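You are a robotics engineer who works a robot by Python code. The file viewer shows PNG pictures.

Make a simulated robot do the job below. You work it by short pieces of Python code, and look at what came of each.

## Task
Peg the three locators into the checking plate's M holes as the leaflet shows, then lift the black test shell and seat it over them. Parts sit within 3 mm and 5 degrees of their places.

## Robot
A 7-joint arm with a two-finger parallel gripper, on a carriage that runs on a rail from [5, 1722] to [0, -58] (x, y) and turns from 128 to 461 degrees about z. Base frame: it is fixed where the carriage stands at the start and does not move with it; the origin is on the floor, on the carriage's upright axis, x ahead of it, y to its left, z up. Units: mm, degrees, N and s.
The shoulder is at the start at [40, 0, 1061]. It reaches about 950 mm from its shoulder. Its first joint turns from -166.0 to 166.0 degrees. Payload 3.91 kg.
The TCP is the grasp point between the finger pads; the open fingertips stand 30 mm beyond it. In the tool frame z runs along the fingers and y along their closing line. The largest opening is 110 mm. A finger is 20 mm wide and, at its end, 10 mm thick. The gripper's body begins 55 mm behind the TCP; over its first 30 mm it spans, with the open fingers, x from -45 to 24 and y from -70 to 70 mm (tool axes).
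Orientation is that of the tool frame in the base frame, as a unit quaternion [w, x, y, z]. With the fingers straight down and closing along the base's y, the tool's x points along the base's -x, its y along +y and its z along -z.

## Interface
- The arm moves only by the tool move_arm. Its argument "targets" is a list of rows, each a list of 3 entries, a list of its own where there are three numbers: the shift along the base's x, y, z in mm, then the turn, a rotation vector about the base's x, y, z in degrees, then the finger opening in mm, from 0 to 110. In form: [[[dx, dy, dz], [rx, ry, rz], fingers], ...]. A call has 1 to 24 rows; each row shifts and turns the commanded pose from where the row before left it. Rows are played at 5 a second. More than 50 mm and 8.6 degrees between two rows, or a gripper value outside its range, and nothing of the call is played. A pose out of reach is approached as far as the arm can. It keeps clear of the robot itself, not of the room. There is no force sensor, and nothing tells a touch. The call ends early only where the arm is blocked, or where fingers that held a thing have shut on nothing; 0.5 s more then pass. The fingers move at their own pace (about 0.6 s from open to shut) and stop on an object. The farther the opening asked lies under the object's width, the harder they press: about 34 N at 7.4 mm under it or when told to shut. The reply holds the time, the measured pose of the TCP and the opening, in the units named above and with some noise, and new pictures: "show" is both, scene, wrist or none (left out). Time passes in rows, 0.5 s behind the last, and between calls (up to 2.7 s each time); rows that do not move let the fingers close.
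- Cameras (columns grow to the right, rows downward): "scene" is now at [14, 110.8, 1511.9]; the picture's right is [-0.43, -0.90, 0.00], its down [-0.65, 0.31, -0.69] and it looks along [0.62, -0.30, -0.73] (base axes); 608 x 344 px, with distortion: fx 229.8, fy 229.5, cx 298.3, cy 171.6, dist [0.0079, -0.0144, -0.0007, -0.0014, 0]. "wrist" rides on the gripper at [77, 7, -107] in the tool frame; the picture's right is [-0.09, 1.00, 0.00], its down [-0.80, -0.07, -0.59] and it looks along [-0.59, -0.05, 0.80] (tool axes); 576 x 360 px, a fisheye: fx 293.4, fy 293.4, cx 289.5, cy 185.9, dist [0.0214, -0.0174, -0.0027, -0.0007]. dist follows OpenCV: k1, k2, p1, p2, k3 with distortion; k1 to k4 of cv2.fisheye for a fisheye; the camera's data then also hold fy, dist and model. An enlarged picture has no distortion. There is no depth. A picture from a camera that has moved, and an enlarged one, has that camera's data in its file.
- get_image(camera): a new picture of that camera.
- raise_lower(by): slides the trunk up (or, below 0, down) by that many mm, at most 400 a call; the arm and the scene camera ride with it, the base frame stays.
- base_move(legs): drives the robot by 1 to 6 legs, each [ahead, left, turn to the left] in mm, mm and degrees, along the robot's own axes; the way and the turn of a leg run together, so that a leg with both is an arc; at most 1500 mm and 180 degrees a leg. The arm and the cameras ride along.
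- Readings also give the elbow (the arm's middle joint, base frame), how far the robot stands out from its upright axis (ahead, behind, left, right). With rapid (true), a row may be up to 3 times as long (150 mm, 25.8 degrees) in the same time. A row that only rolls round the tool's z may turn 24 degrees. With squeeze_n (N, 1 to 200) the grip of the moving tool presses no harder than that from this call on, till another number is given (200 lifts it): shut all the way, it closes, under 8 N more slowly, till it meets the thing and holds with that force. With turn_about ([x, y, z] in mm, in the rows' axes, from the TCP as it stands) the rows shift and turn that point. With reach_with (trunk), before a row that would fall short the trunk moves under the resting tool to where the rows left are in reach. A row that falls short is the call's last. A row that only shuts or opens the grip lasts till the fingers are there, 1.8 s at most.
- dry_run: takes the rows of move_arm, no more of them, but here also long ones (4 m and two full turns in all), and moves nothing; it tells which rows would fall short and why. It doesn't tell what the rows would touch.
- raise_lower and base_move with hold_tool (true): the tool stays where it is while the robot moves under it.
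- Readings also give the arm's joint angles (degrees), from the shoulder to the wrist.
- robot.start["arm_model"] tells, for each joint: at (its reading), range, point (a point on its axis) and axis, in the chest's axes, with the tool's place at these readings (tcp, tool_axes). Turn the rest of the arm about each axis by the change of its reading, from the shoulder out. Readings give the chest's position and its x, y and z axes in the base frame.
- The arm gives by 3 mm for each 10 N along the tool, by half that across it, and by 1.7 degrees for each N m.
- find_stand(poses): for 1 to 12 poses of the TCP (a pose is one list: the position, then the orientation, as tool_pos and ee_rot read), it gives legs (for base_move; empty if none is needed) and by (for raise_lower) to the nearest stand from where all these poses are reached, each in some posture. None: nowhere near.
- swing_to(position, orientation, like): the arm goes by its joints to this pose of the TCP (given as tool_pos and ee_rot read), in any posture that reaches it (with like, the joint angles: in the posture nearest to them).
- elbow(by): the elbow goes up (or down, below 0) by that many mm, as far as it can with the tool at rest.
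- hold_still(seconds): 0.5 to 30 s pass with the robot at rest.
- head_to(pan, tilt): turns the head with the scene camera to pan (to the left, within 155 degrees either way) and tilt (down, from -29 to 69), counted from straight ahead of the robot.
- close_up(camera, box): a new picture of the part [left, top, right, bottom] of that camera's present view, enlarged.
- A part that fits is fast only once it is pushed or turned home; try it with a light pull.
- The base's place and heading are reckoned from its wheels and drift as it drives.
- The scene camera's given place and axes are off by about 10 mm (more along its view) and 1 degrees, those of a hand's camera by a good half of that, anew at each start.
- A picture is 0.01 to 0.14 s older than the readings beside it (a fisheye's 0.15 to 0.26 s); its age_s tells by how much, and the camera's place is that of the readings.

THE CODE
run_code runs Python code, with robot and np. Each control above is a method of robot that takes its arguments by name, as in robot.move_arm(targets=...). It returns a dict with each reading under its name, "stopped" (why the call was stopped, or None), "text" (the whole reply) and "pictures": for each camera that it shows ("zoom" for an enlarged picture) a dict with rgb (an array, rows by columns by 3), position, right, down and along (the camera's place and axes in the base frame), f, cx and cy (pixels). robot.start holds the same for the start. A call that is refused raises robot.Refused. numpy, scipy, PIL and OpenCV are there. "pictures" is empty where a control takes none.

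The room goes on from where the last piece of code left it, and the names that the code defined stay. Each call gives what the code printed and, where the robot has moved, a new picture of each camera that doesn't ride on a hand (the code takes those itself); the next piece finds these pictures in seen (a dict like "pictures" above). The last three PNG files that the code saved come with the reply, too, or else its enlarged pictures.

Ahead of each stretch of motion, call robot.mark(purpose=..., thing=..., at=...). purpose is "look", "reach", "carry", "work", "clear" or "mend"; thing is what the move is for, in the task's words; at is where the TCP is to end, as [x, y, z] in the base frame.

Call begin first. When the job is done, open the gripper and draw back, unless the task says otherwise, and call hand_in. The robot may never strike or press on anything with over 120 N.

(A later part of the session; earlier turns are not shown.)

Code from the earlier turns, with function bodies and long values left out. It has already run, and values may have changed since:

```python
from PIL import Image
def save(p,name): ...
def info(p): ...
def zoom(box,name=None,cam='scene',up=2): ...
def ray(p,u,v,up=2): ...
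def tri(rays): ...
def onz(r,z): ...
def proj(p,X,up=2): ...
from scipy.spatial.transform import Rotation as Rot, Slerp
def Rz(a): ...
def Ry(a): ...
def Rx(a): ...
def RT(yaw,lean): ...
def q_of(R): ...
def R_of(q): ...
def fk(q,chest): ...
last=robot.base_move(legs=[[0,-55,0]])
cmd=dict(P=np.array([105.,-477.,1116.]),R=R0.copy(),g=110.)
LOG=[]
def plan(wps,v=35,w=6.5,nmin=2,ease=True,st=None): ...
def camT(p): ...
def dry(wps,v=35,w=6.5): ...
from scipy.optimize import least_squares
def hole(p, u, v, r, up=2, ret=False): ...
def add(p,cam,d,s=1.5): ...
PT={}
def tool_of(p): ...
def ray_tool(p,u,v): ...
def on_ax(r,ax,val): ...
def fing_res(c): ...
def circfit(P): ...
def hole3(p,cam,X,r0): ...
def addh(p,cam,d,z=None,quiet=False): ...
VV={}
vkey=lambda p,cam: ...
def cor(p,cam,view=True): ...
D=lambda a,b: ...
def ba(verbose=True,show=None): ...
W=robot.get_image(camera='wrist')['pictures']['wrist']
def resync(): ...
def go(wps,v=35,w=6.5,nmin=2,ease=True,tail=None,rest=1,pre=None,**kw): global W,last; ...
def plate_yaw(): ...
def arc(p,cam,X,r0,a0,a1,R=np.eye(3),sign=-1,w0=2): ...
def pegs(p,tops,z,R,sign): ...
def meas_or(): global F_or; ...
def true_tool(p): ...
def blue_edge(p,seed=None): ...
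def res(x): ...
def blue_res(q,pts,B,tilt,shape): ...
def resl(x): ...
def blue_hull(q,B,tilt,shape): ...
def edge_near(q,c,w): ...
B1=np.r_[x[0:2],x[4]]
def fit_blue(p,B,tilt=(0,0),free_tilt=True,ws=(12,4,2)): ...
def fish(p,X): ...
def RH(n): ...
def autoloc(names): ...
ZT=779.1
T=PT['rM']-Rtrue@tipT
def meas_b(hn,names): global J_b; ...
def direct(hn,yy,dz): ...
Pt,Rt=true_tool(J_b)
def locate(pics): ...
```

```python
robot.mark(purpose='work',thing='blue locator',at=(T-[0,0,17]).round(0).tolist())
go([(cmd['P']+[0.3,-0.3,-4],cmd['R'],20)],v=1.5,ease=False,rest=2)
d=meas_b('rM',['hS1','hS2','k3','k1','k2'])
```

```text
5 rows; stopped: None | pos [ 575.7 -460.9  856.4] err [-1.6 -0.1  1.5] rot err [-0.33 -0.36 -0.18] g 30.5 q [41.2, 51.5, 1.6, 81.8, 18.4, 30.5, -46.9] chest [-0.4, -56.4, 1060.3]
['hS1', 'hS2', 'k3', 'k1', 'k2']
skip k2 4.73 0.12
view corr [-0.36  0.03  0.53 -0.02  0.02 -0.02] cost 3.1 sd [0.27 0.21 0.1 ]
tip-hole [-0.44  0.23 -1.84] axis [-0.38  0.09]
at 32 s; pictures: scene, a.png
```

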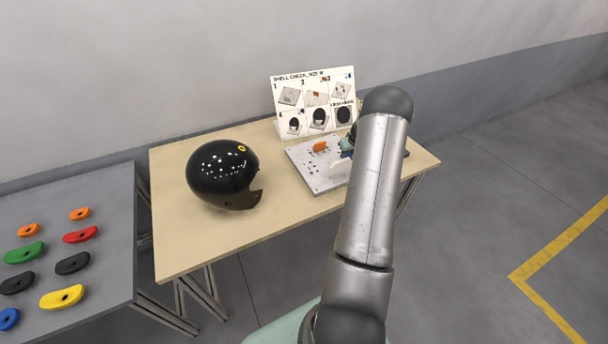

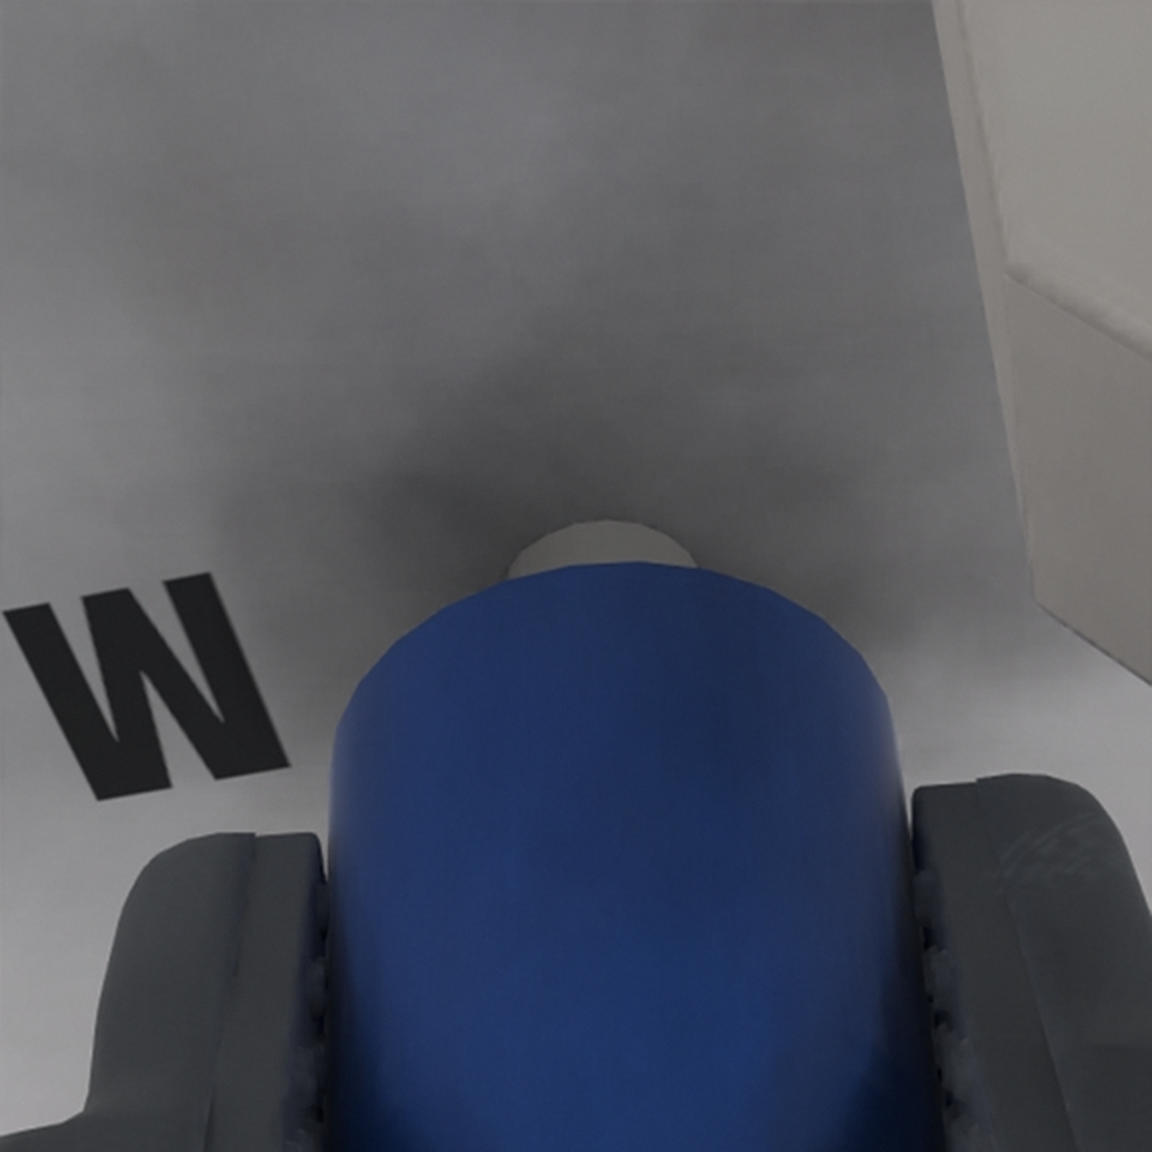

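```python
go([(cmd['P']+[0,0,-20],cmd['R'],20)],v=5,rest=2)
d=meas_b('rM',['hS1','hS2','k3','k1','k2','k4'])
sJ=zoom([320,130,370,180],'b.png')
```

```text
8 rows; stopped: None | pos [ 575.2 -462.2  841.9] err [-2.  -1.4  7.1] rot err [-0.45 -0.47 -0.23] g 30.5 q [41.5, 53.2, 2.1, 81.4, 18.5, 29.2, -47.3] chest [-0.7, -56.1, 1060.4]
['hS1', 'hS2', 'k3', 'k1', 'k2']
skip hS1 4.63 0.54
skip hS2 6.16 0.21
skip k2 4.72 0.12
view corr [ 1.    0.29  1.42 -0.02  0.02  0.  ] cost 3.8 sd [0.47 0.28 0.36]
tip-hole [  0.36  -0.08 -16.5 ] axis [-0.49  0.19]
at 33 s; pictures: scene, a.png, b.png
```

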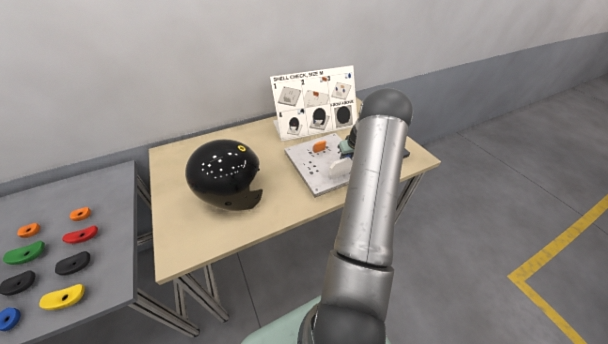

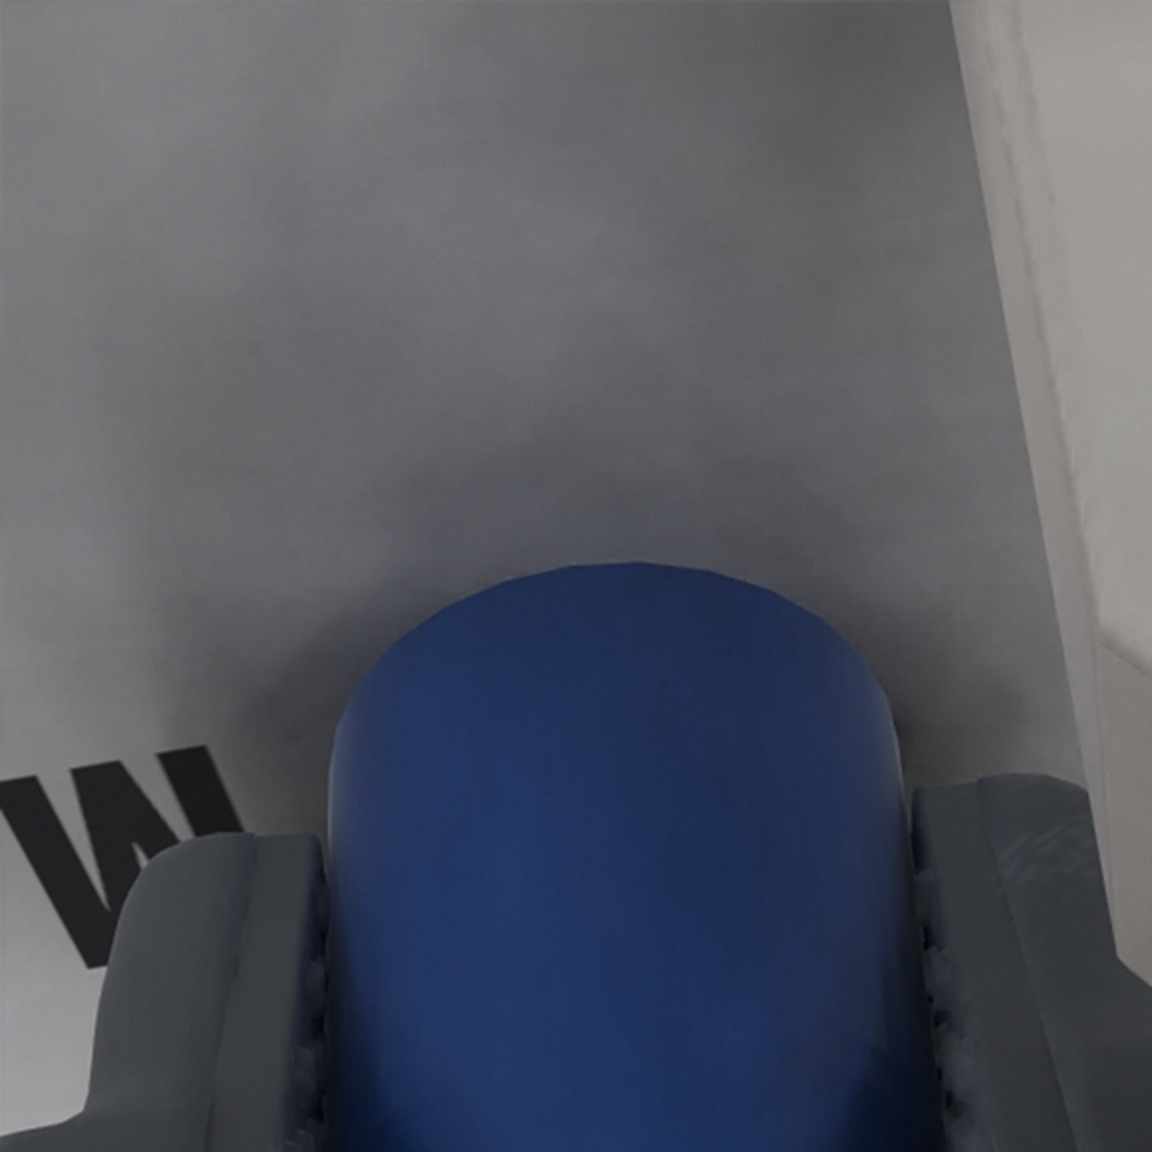

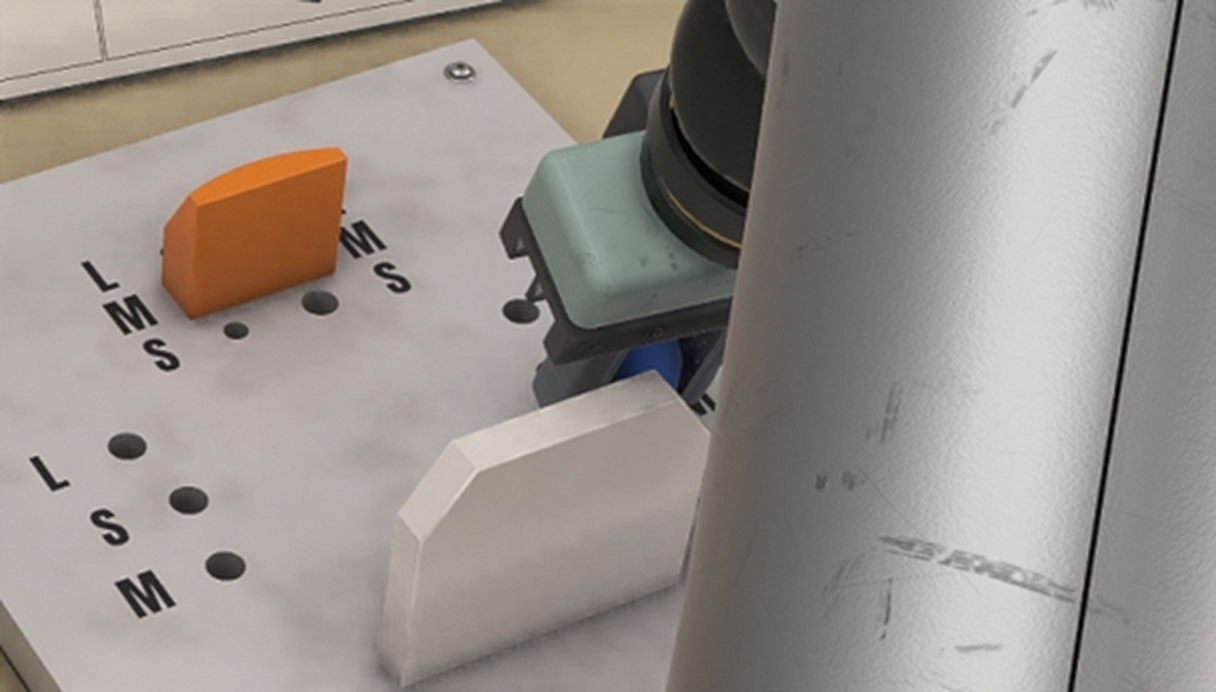

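```python
yb=-5
G1=np.r_[B1[:2],834.5]+Rz(yb)@[-7,0,0]
robot.mark(purpose='clear',thing='blue locator',at=[570,-462,900])
go([(cmd['P']+[0,0,5],cmd['R'],20)],nmin=1,ease=False,tail=[44],rest=0)
wps=[(cmd['P']+[-5,0,58],cmd['R'],44),([520,-484,930],RT(-6,20),46),(G1+Rz(yb)@[-4,0,58],RT(yb,20),46)]
robot.mark(purpose='reach',thing='blue locator',at=G1.round(0).tolist())
go(wps,v=28,rest=2)
save(W,'a.png')
G_b1=zoom([225,40,355,170],'b.png',cam='wrist')
autoloc(['k3','k1','k2','k4','hS1','hS2','lL'])
xb=fit_blue(G_b1,B1,free_tilt=False); print(B1)
sJ=zoom([300,130,370,180],'c.png')
```

```text
2 rows; stopped: None | pos [ 575.2 -461.8  841.1] err [-2.1 -1.   1.3] rot err [-0.24  0.03 -0.16] g 43.3 q [41.3, 53.1, 1.8, 81.2, 18.3, 29.9, -47.0] chest [-0.4, -56.3, 1060.2]
12 rows; stopped: None | pos [ 443.3 -479.4  895. ] err [-0.3 -0.2  2.5] rot err [-0.25  0.14  0.  ] g 46.5 q [56.8, 39.0, 7.5, 100.2, 20.0, 28.5, -63.2] chest [-0.5, -56.3, 1060.3]
['k3', 'k1', 'k2', 'k4', 'hS1', 'hS2', 'lL']
skip k2 4.65 0.1
skip hS1 5.03 0.64
skip hS2 7.12 0.72
skip lL 6.56 0.72
view corr [ 0.04  0.84 -0.04 -0.04 -0.01 -0.01] cost 2.8 sd [0.4  0.33 0.51]
blue [ 454.21 -479.98  797.33    0.     -0.  ] res 0.2 240
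[ 454.58645568 -480.16608467  796.08653238]
at 36 s; pictures: scene, a.png, b.png, c.png
```

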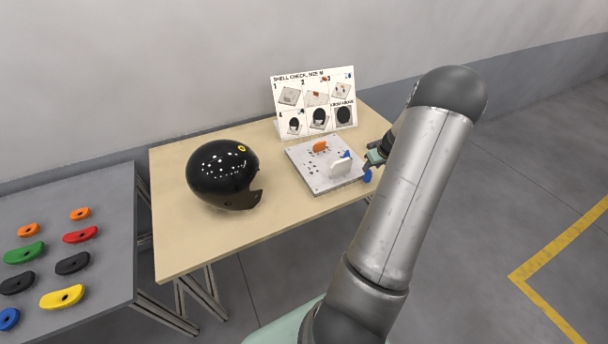

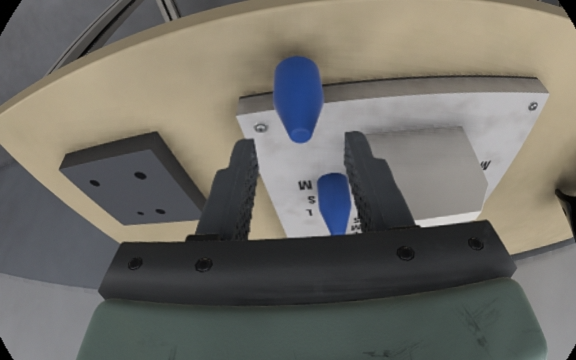

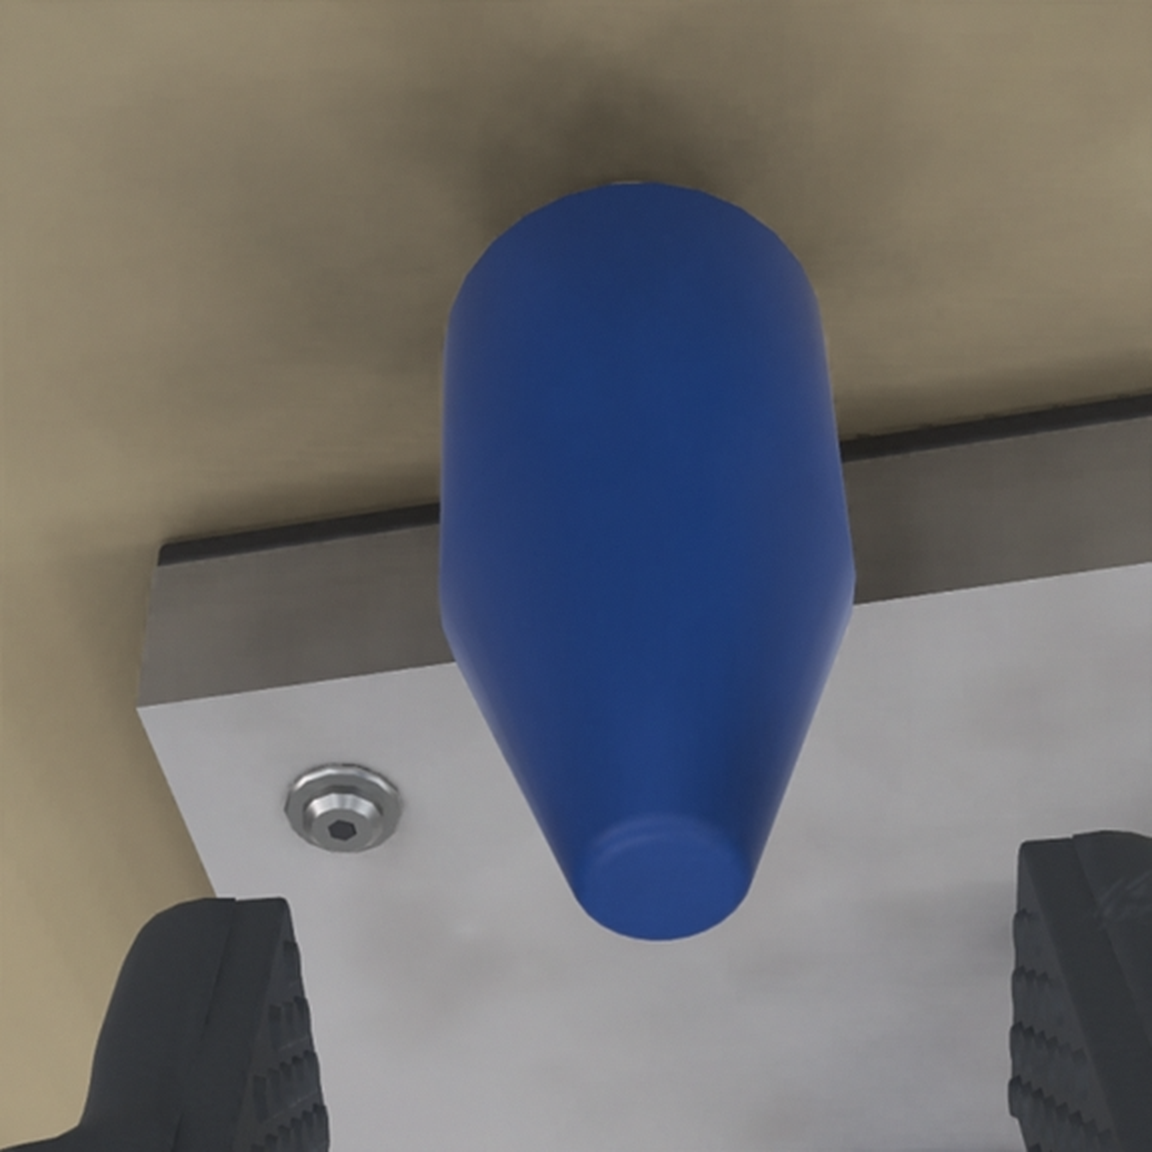

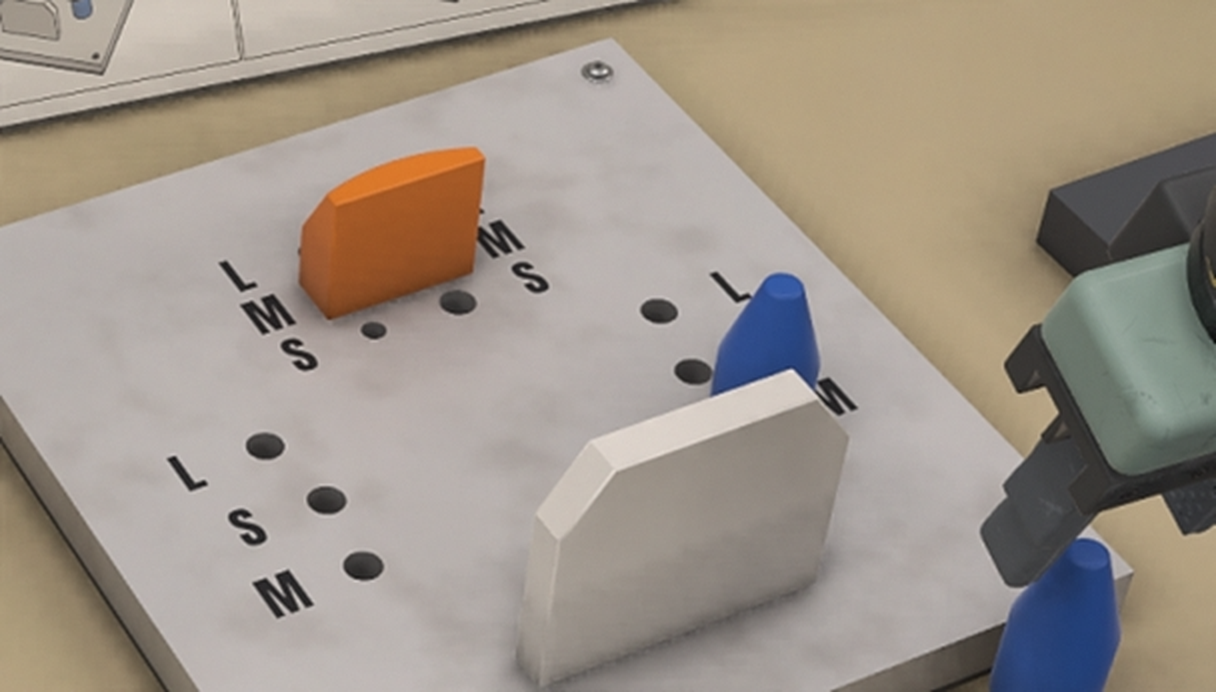

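```python
add(G_b1,'w',dict(c_nr=(137,708)),s=2); addh(zoom([120,150,180,230],cam='wrist'),'w',['k3','k1'],quiet=True)
G_seat=zoom([300,160,370,240],cam='wrist'); fit_blue(G_seat,PT['rM'],free_tilt=False); print(PT['rM'])
G_sh=zoom([500,150,576,270],cam='wrist')
robot.mark(purpose='reach',thing='blue locator',at=G1.round(0).tolist())
go([(G1+[0,0,-1.5],RT(yb,20),40)],v=20,tail=[40,20],rest=1)
I_b=zoom([210,70,380,240],'a.png',cam='wrist')
autoloc(['k3','k1','k2','k4'])
xb=fit_blue(I_b,B1)
for z in (778,779,780):
    c,e,rf=arc(I_b,'w',np.r_[B1[:2],z],5.98,115,245,Rz(yb),sign=-1,w0=1.5); print(z,c.round(2),round(e,3),round(rf,2))
sG=zoom([345,120,415,190],'b.png')
```

```text
blue [ 583.41 -462.92  802.65    0.      0.  ] res 0.2 232
[ 583.73773792 -462.84451135  802.06996731]
8 rows; stopped: None | pos [ 447.1 -481.2  834.4] err [-0.5 -1.6  1.4] rot err [-0.32  0.1   0.  ] g 30.7 q [57.8, 46.2, 9.2, 99.2, 20.5, 22.4, -65.4] chest [-0.5, -56.3, 1060.3]
['k3', 'k4']
skip k4 6.68 0.12
view corr [ 0.39 -0.58  0.34  0.01  0.01  0.  ] cost 0.7 sd [0.59 0.33 0.85]
blue [ 453.74 -481.6   797.03   -0.22   -1.16] res 0.2 208
778 [ 455.3 -481.8  778. ] 0.016 6.11
779 [ 454.46 -481.71  779.  ] 0.015 6.06
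780 [ 453.61 -481.63  780.  ] 0.014 6.01
at 39 s; pictures: scene, a.png, b.png
```

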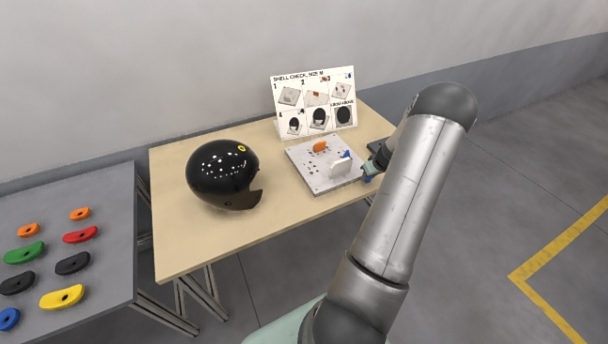

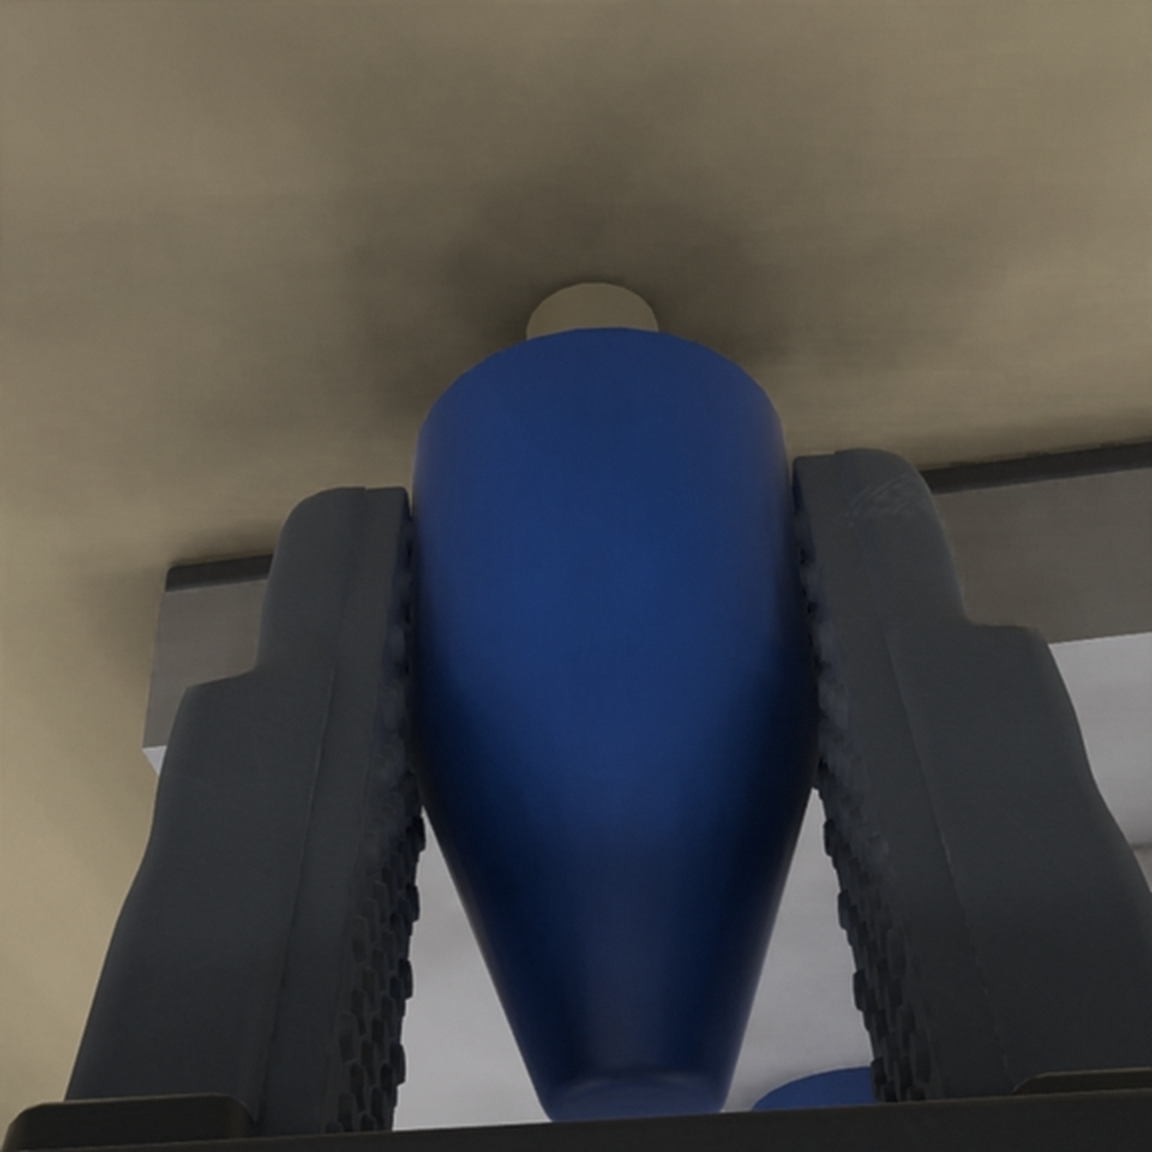

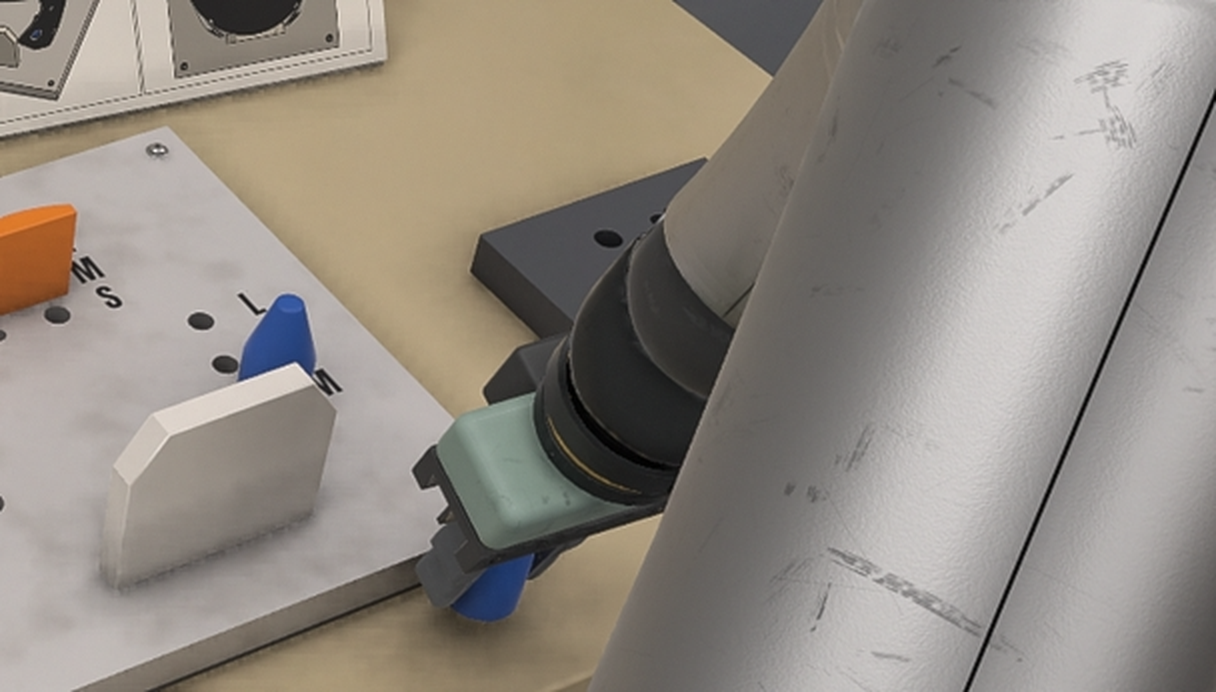

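```python
def locate(pics,extra=()):
    key=vkey(W,'w'); VV.setdefault(key,np.zeros(6)); ob=[(p,n,np.array(uv),2.0) for p,n,uv in extra]
    for p,ns in pics:
        for n in ns:
            c,r,e,uv=hole3(p,'w',PT[n],RH(n))
            if e<0.1 and abs(r-(RH(n)-0.45))<(0.15 if n[0]!='k' else 0.3): ob.append((p,n,uv,0.8 if n[0]!='k' else 2))
            else: print('skip',n,round(r,2),round(e,2))
    def res(v):
        VV[key]=v
        return np.r_[np.concatenate([(proj(cor(p,'w'),PT[n])-uv)/s for p,n,uv,s in ob]),v/[1,1,1,.06,.06,.06]]
    s=least_squares(res,np.zeros(6)); VV[key]=s.x; print('view corr',s.x.round(2),'cost',round(2*s.cost,1),'sd',np.sqrt(np.diag(np.linalg.inv(s.jac.T@s.jac)))[:3].round(2))
pics=autoloc(['k3']); locate(pics,[(I_b,'c_nr',(143,748))])
c,e,rf=arc(I_b,'w',np.r_[454.3,-481.6,ZT],5.98,115,245,Rz(yb),sign=-1,w0=1.5); print(c,rf)
oc,Rc=camT(cor(I_b,'w')); tipC=Rc.T@(c-oc); upC=Rc.T@[0,0,1]
Pt,Rt=true_tool(I_b); tipT=Rt.T@(c-Pt); print(tipT,Pt-cmd['P'])
yl=12
Rf=RT(yl,20); T=PT['lM']-Rz(yl-yb)@Rt@tipT; print(T)
wps=[(cmd['P']+[0,2,48],cmd['R'],20),([480,-428,958],RT(0,20),20),([550,-345,958],RT(9,20),20),(T+[-1,-1,40],Rf,20),(T+[0,0,9],Rf,20)]
dry(wps)
robot.mark(purpose='carry',thing='blue locator',at=(T-[0,0,17]).round(0).tolist())
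rows,end=plan(wps,v=30); rows+=[[[0,0,-3],[0,0,0],20],[[0,0,-2],[0,0,0],20]]; end['P']=end['P']+[0,0,-5]
def play(rows,end,rest=2,**kw):
    global last,W
    rows=rows+[[[0,0,0],[0,0,0],end['g']]]*rest
    assert len(rows)<=24,len(rows)
    last=robot.move_arm(targets=rows,**kw); cmd.update(end)
    W=robot.get_image(camera='wrist')['pictures']['wrist']; P,R=tool_of(W)
    LOG.append(dict(cmd=dict(cmd),P=np.array(last['tool_pos']),R=R_of(last['ee_rot']),cam=camT(W),q=last['joint angles'],W=W))
    print(len(rows),'rows; stopped:',last['stopped'],'| pos',P.round(1),'err',(P-cmd['P']).round(1),'rot err',Rot.from_matrix(R@cmd['R'].T).as_rotvec(degrees=True).round(2),'g',last['gripper_width'],'q',last['joint angles'],'chest',last['chest position'])
play(rows,end)
d=meas_b('lM',['rS','rL','hS1','hS2','k1','k3'])
Image.fromarray(W['rgb']).resize((1152,720),Image.LANCZOS).save('b.png')
```

```text
['k3']
view corr [ 0.38 -0.59  0.33  0.01  0.01  0.  ] cost 0.7 sd [0.59 0.35 0.85]
view corr [ 0.11 -0.68  0.58  0.    0.02 -0.02] cost 1.6 sd [0.29 0.26 0.54]
[ 454.30196632 -481.97066771  779.1       ] 6.045145982883909
[11.83142782 -0.0102185  53.57610172] [-0.39050419 -1.47203469  0.50014069]
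[ 576.76069171 -320.89479636  856.47064619]
12 every row is in reach
18 rows; stopped: None | pos [ 574.6 -320.8  863.1] err [-2.1  0.1  2.7] rot err [-0.   -0.23 -0.03] g 30.7 q [39.5, 43.8, 11.8, 98.2, 14.1, 24.5, -56.0] chest [-0.4, -56.3, 1060.3]
['rS', 'rL', 'hS1', 'hS2']
skip rS 6.88 0.76
view corr [ 0.47 -0.13  1.16 -0.02  0.01  0.04] cost 2.8 sd [0.24 0.25 0.19]
tip-hole [-1.03  1.13  6.  ] axis [-0.25 -0.38]
at 42 s; pictures: scene, a.png, b.png
```

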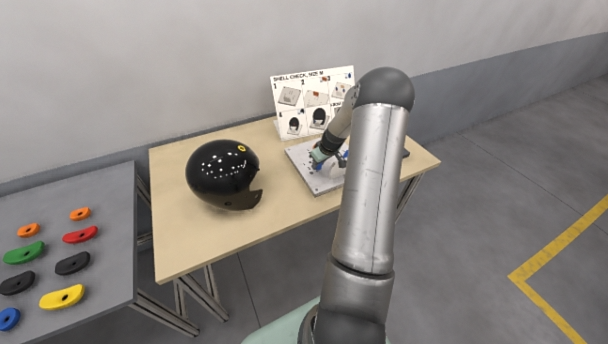

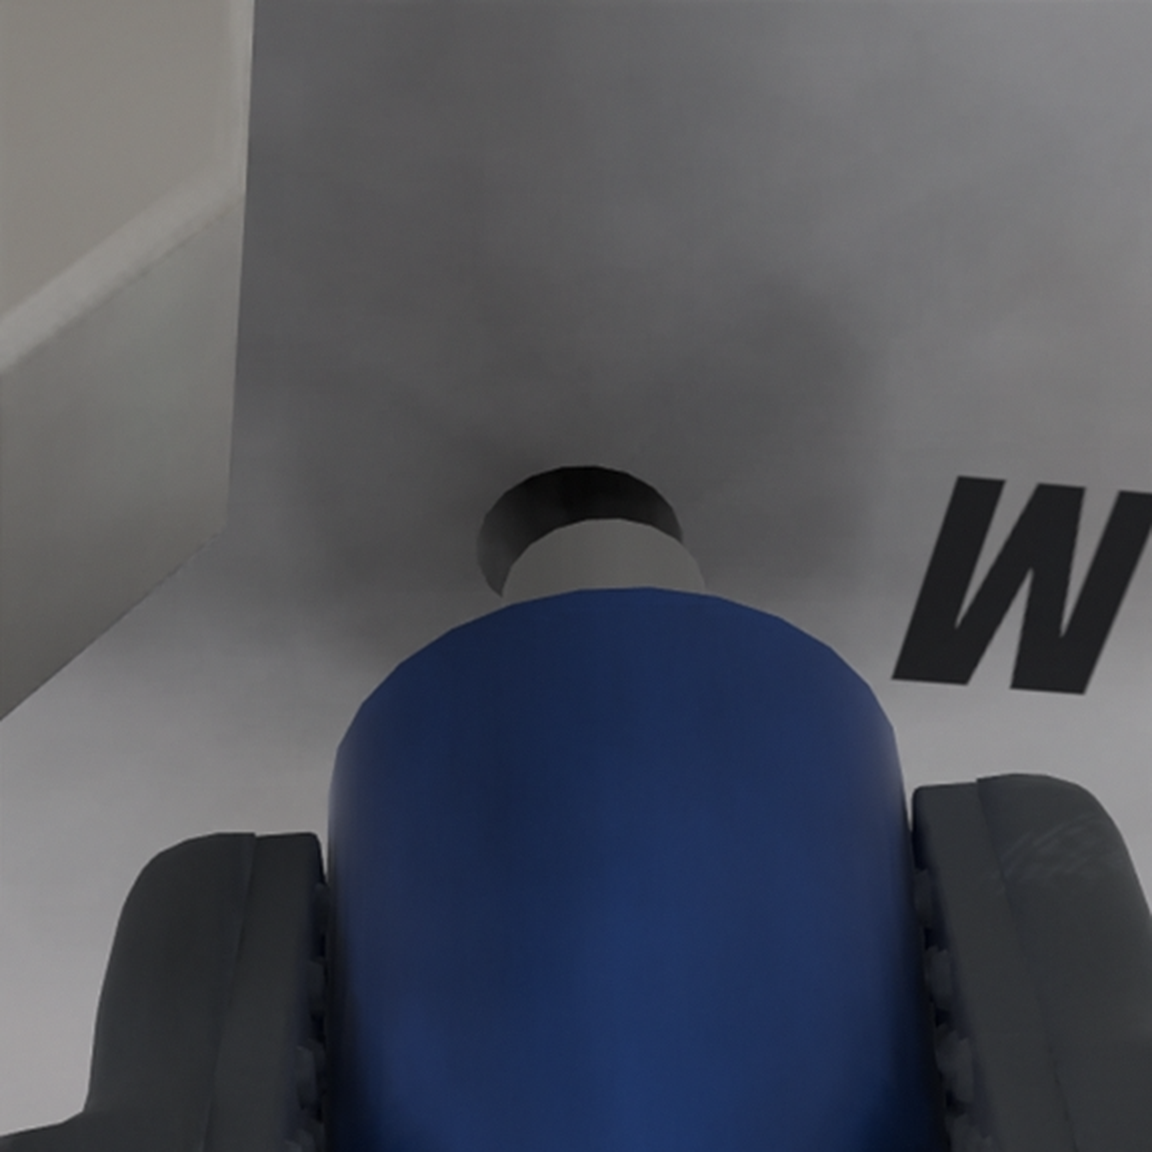

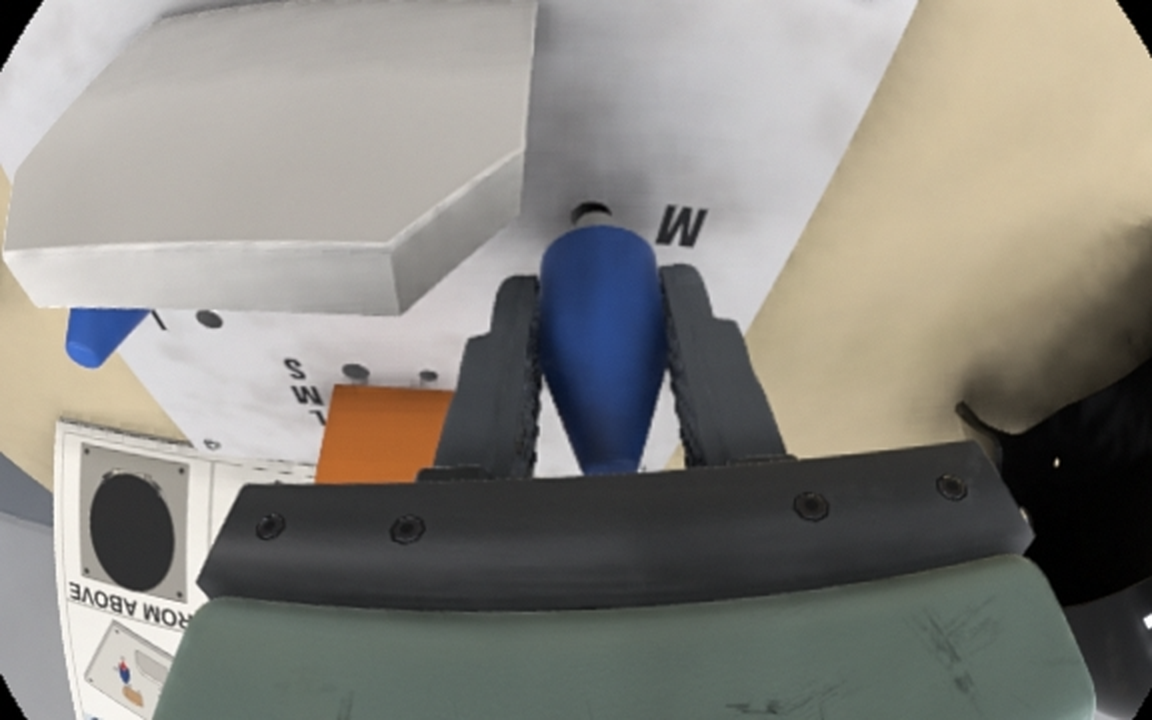

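```python
d=direct('lM',yl,6)
K_sh=zoom([460,160,576,310],cam='wrist')
robot.mark(purpose='work',thing='blue locator',at=(T-[0,0,17]).round(0).tolist())
go([(cmd['P']+np.r_[-0.7*d[:2],-3.2],cmd['R'],20)],v=1.8,ease=False,rest=2)
d=meas_b('lM',['rL','hS1','hS2'])
```

```text
hole [0.55 0.16 0.  ] 0.015 6.26 tip [0.02 0.02 0.  ] 0.016 6.0 diff [-1.55  0.98  6.  ]
4 rows; stopped: None | pos [ 577.5 -320.3  859.7] err [-0.4  1.2  2.4] rot err [ 0.02 -0.21  0.01] g 30.7 q [39.3, 44.3, 11.7, 97.6, 14.0, 24.6, -56.0] chest [-0.4, -56.4, 1060.3]
['rL', 'hS1', 'hS2']
skip rL 6.08 0.26
view corr [-0.9   0.28 -0.17 -0.   -0.01 -0.  ] cost 1.0 sd [0.27 0.25 0.43]
tip-hole [ 1.07 -0.05  3.56] axis [-0.22 -0.35]
at 43 s; pictures: scene, a.png
```

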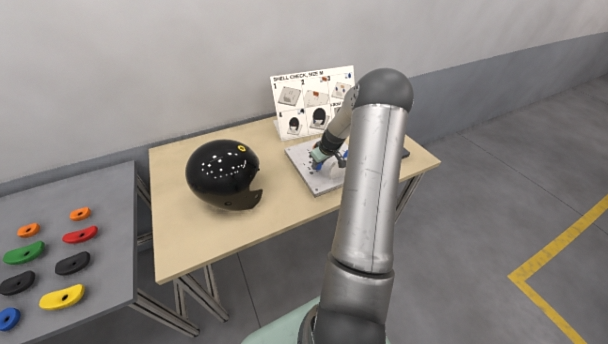

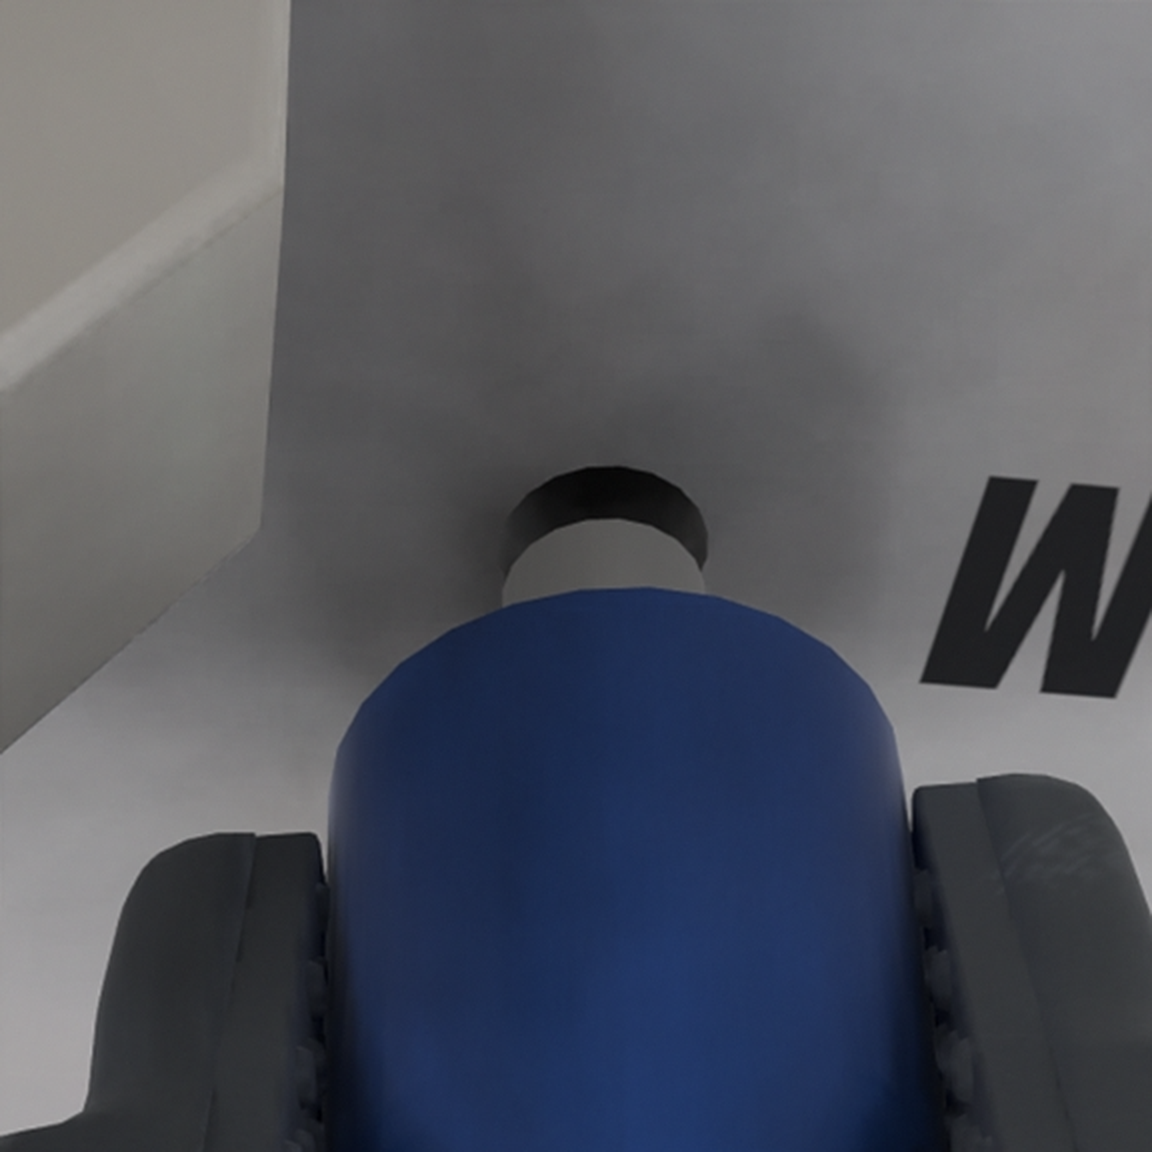

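```python
d=direct('lM',yl,3)
c0=cmd['P']+np.r_[-0.8*d[:2],0]
go([(c0+[0,0,-1.4],cmd['R'],20),(c0+[0,0,-5.6],cmd['R'],20)],v=1.5,ease=False,rest=2)
d=meas_b('lM',['rL','hS1','hS2'])
```

```text
hole [0.5  0.06 0.  ] 0.024 6.27 tip [0.02 0.03 0.  ] 0.015 6.02 diff [ 0.6  -0.07  3.56]
6 rows; stopped: None | pos [ 576.1 -321.2  853.2] err [-1.3  0.3  1.6] rot err [-0.12  0.01  0.06] g 30.7 q [39.1, 45.0, 11.5, 97.5, 13.8, 24.1, -56.0] chest [-0.4, -56.1, 1060.3]
['rL', 'hS1', 'hS2']
skip rL 6.81 1.01
view corr [-0.24  1.11  0.46 -0.01 -0.   -0.04] cost 3.3 sd [0.26 0.25 0.42]
tip-hole [ 0.39 -0.3  -2.55] axis [-0.01 -0.19]
at 45 s; pictures: scene, a.png
```

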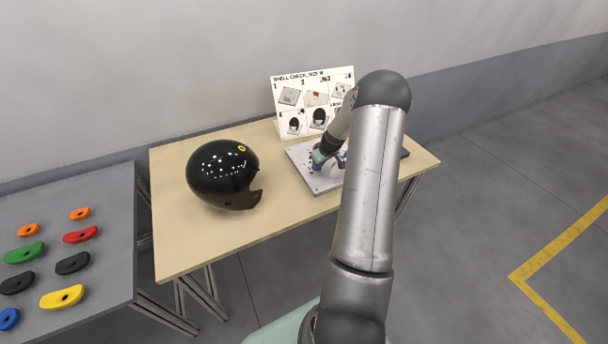

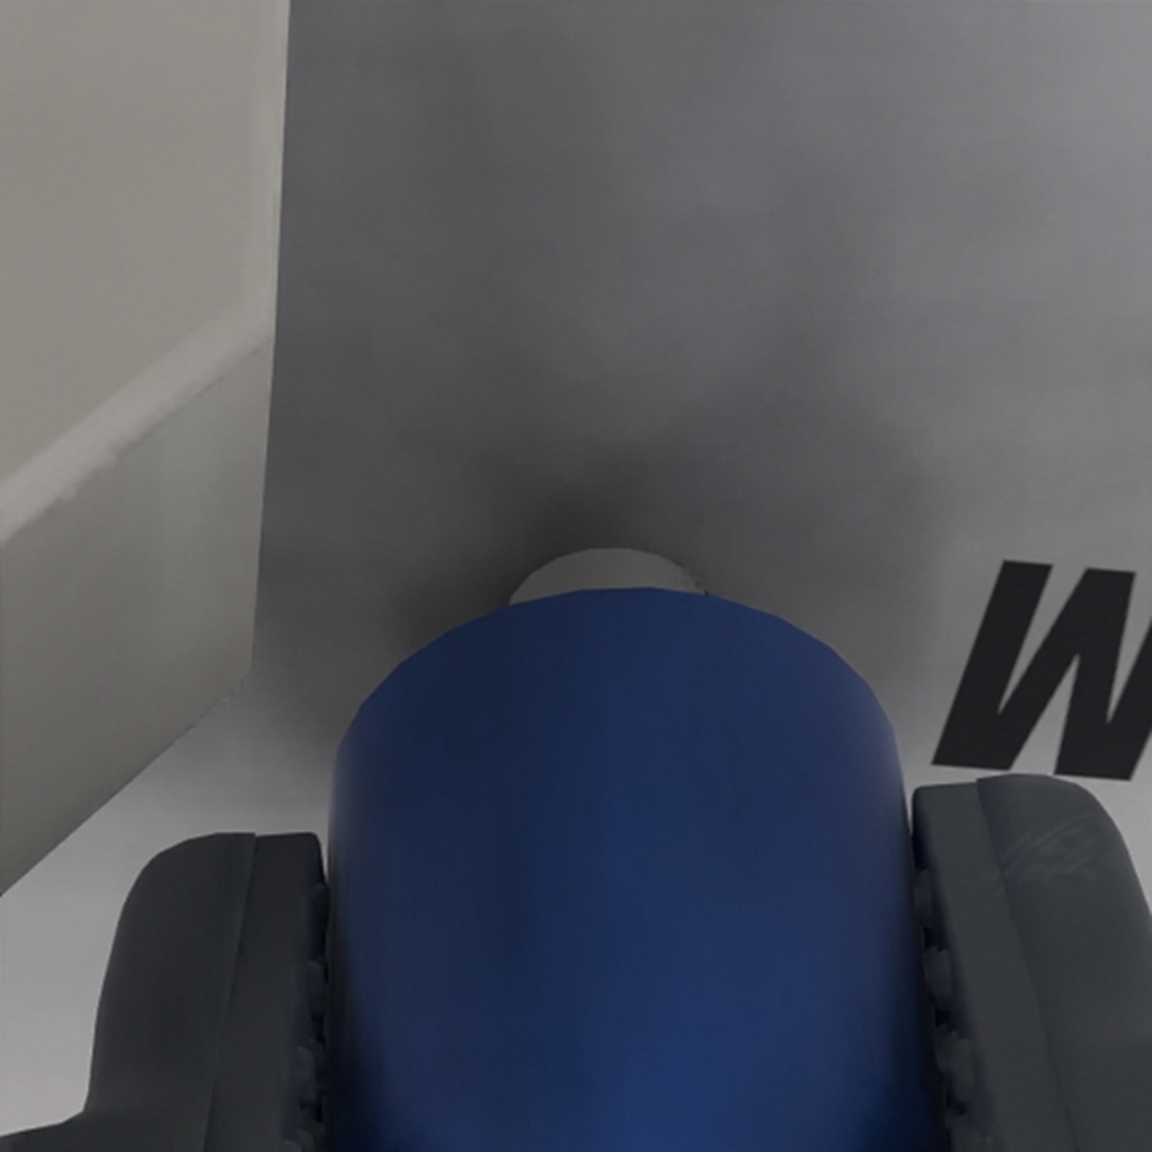

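```python
go([(cmd['P']+[0,0,-19],cmd['R'],20)],v=5,rest=1)
print(tool_of(W)[0]+cmd['R']@tipT-PT['lM'])
def show(p,name,up=2,gamma=1,flip=False):
    a=(255*(p['rgb']/255.)**gamma).astype(np.uint8); im=Image.fromarray(a); im=im.resize((im.width*up,im.height*up),Image.LANCZOS)
    if flip: im=im.rotate(180)
    im.save(name)
S1=zoom([180,135,270,215]); show(S1,'a.png',gamma=0.6)
show(K_sh,'b.png',gamma=0.5)
L1=zoom([282,108,316,134]); L2=zoom([305,103,339,131]); 
Image.fromarray(np.vstack([L1['rgb'],L2['rgb']])).resize((1216,1384),Image.LANCZOS).save('c.png')
```

```text
7 rows; stopped: None | pos [ 575.7 -321.   839.4] err [-1.7  0.5  6.7] rot err [-0.22 -0.2   0.02] g 30.7 q [39.4, 46.6, 11.8, 97.4, 13.7, 22.5, -56.4] chest [-0.9, -55.9, 1060.5]
[ -1.06910534   0.17145164 -17.04752867]
at 46 s; pictures: scene, a.png, b.png, c.png
```

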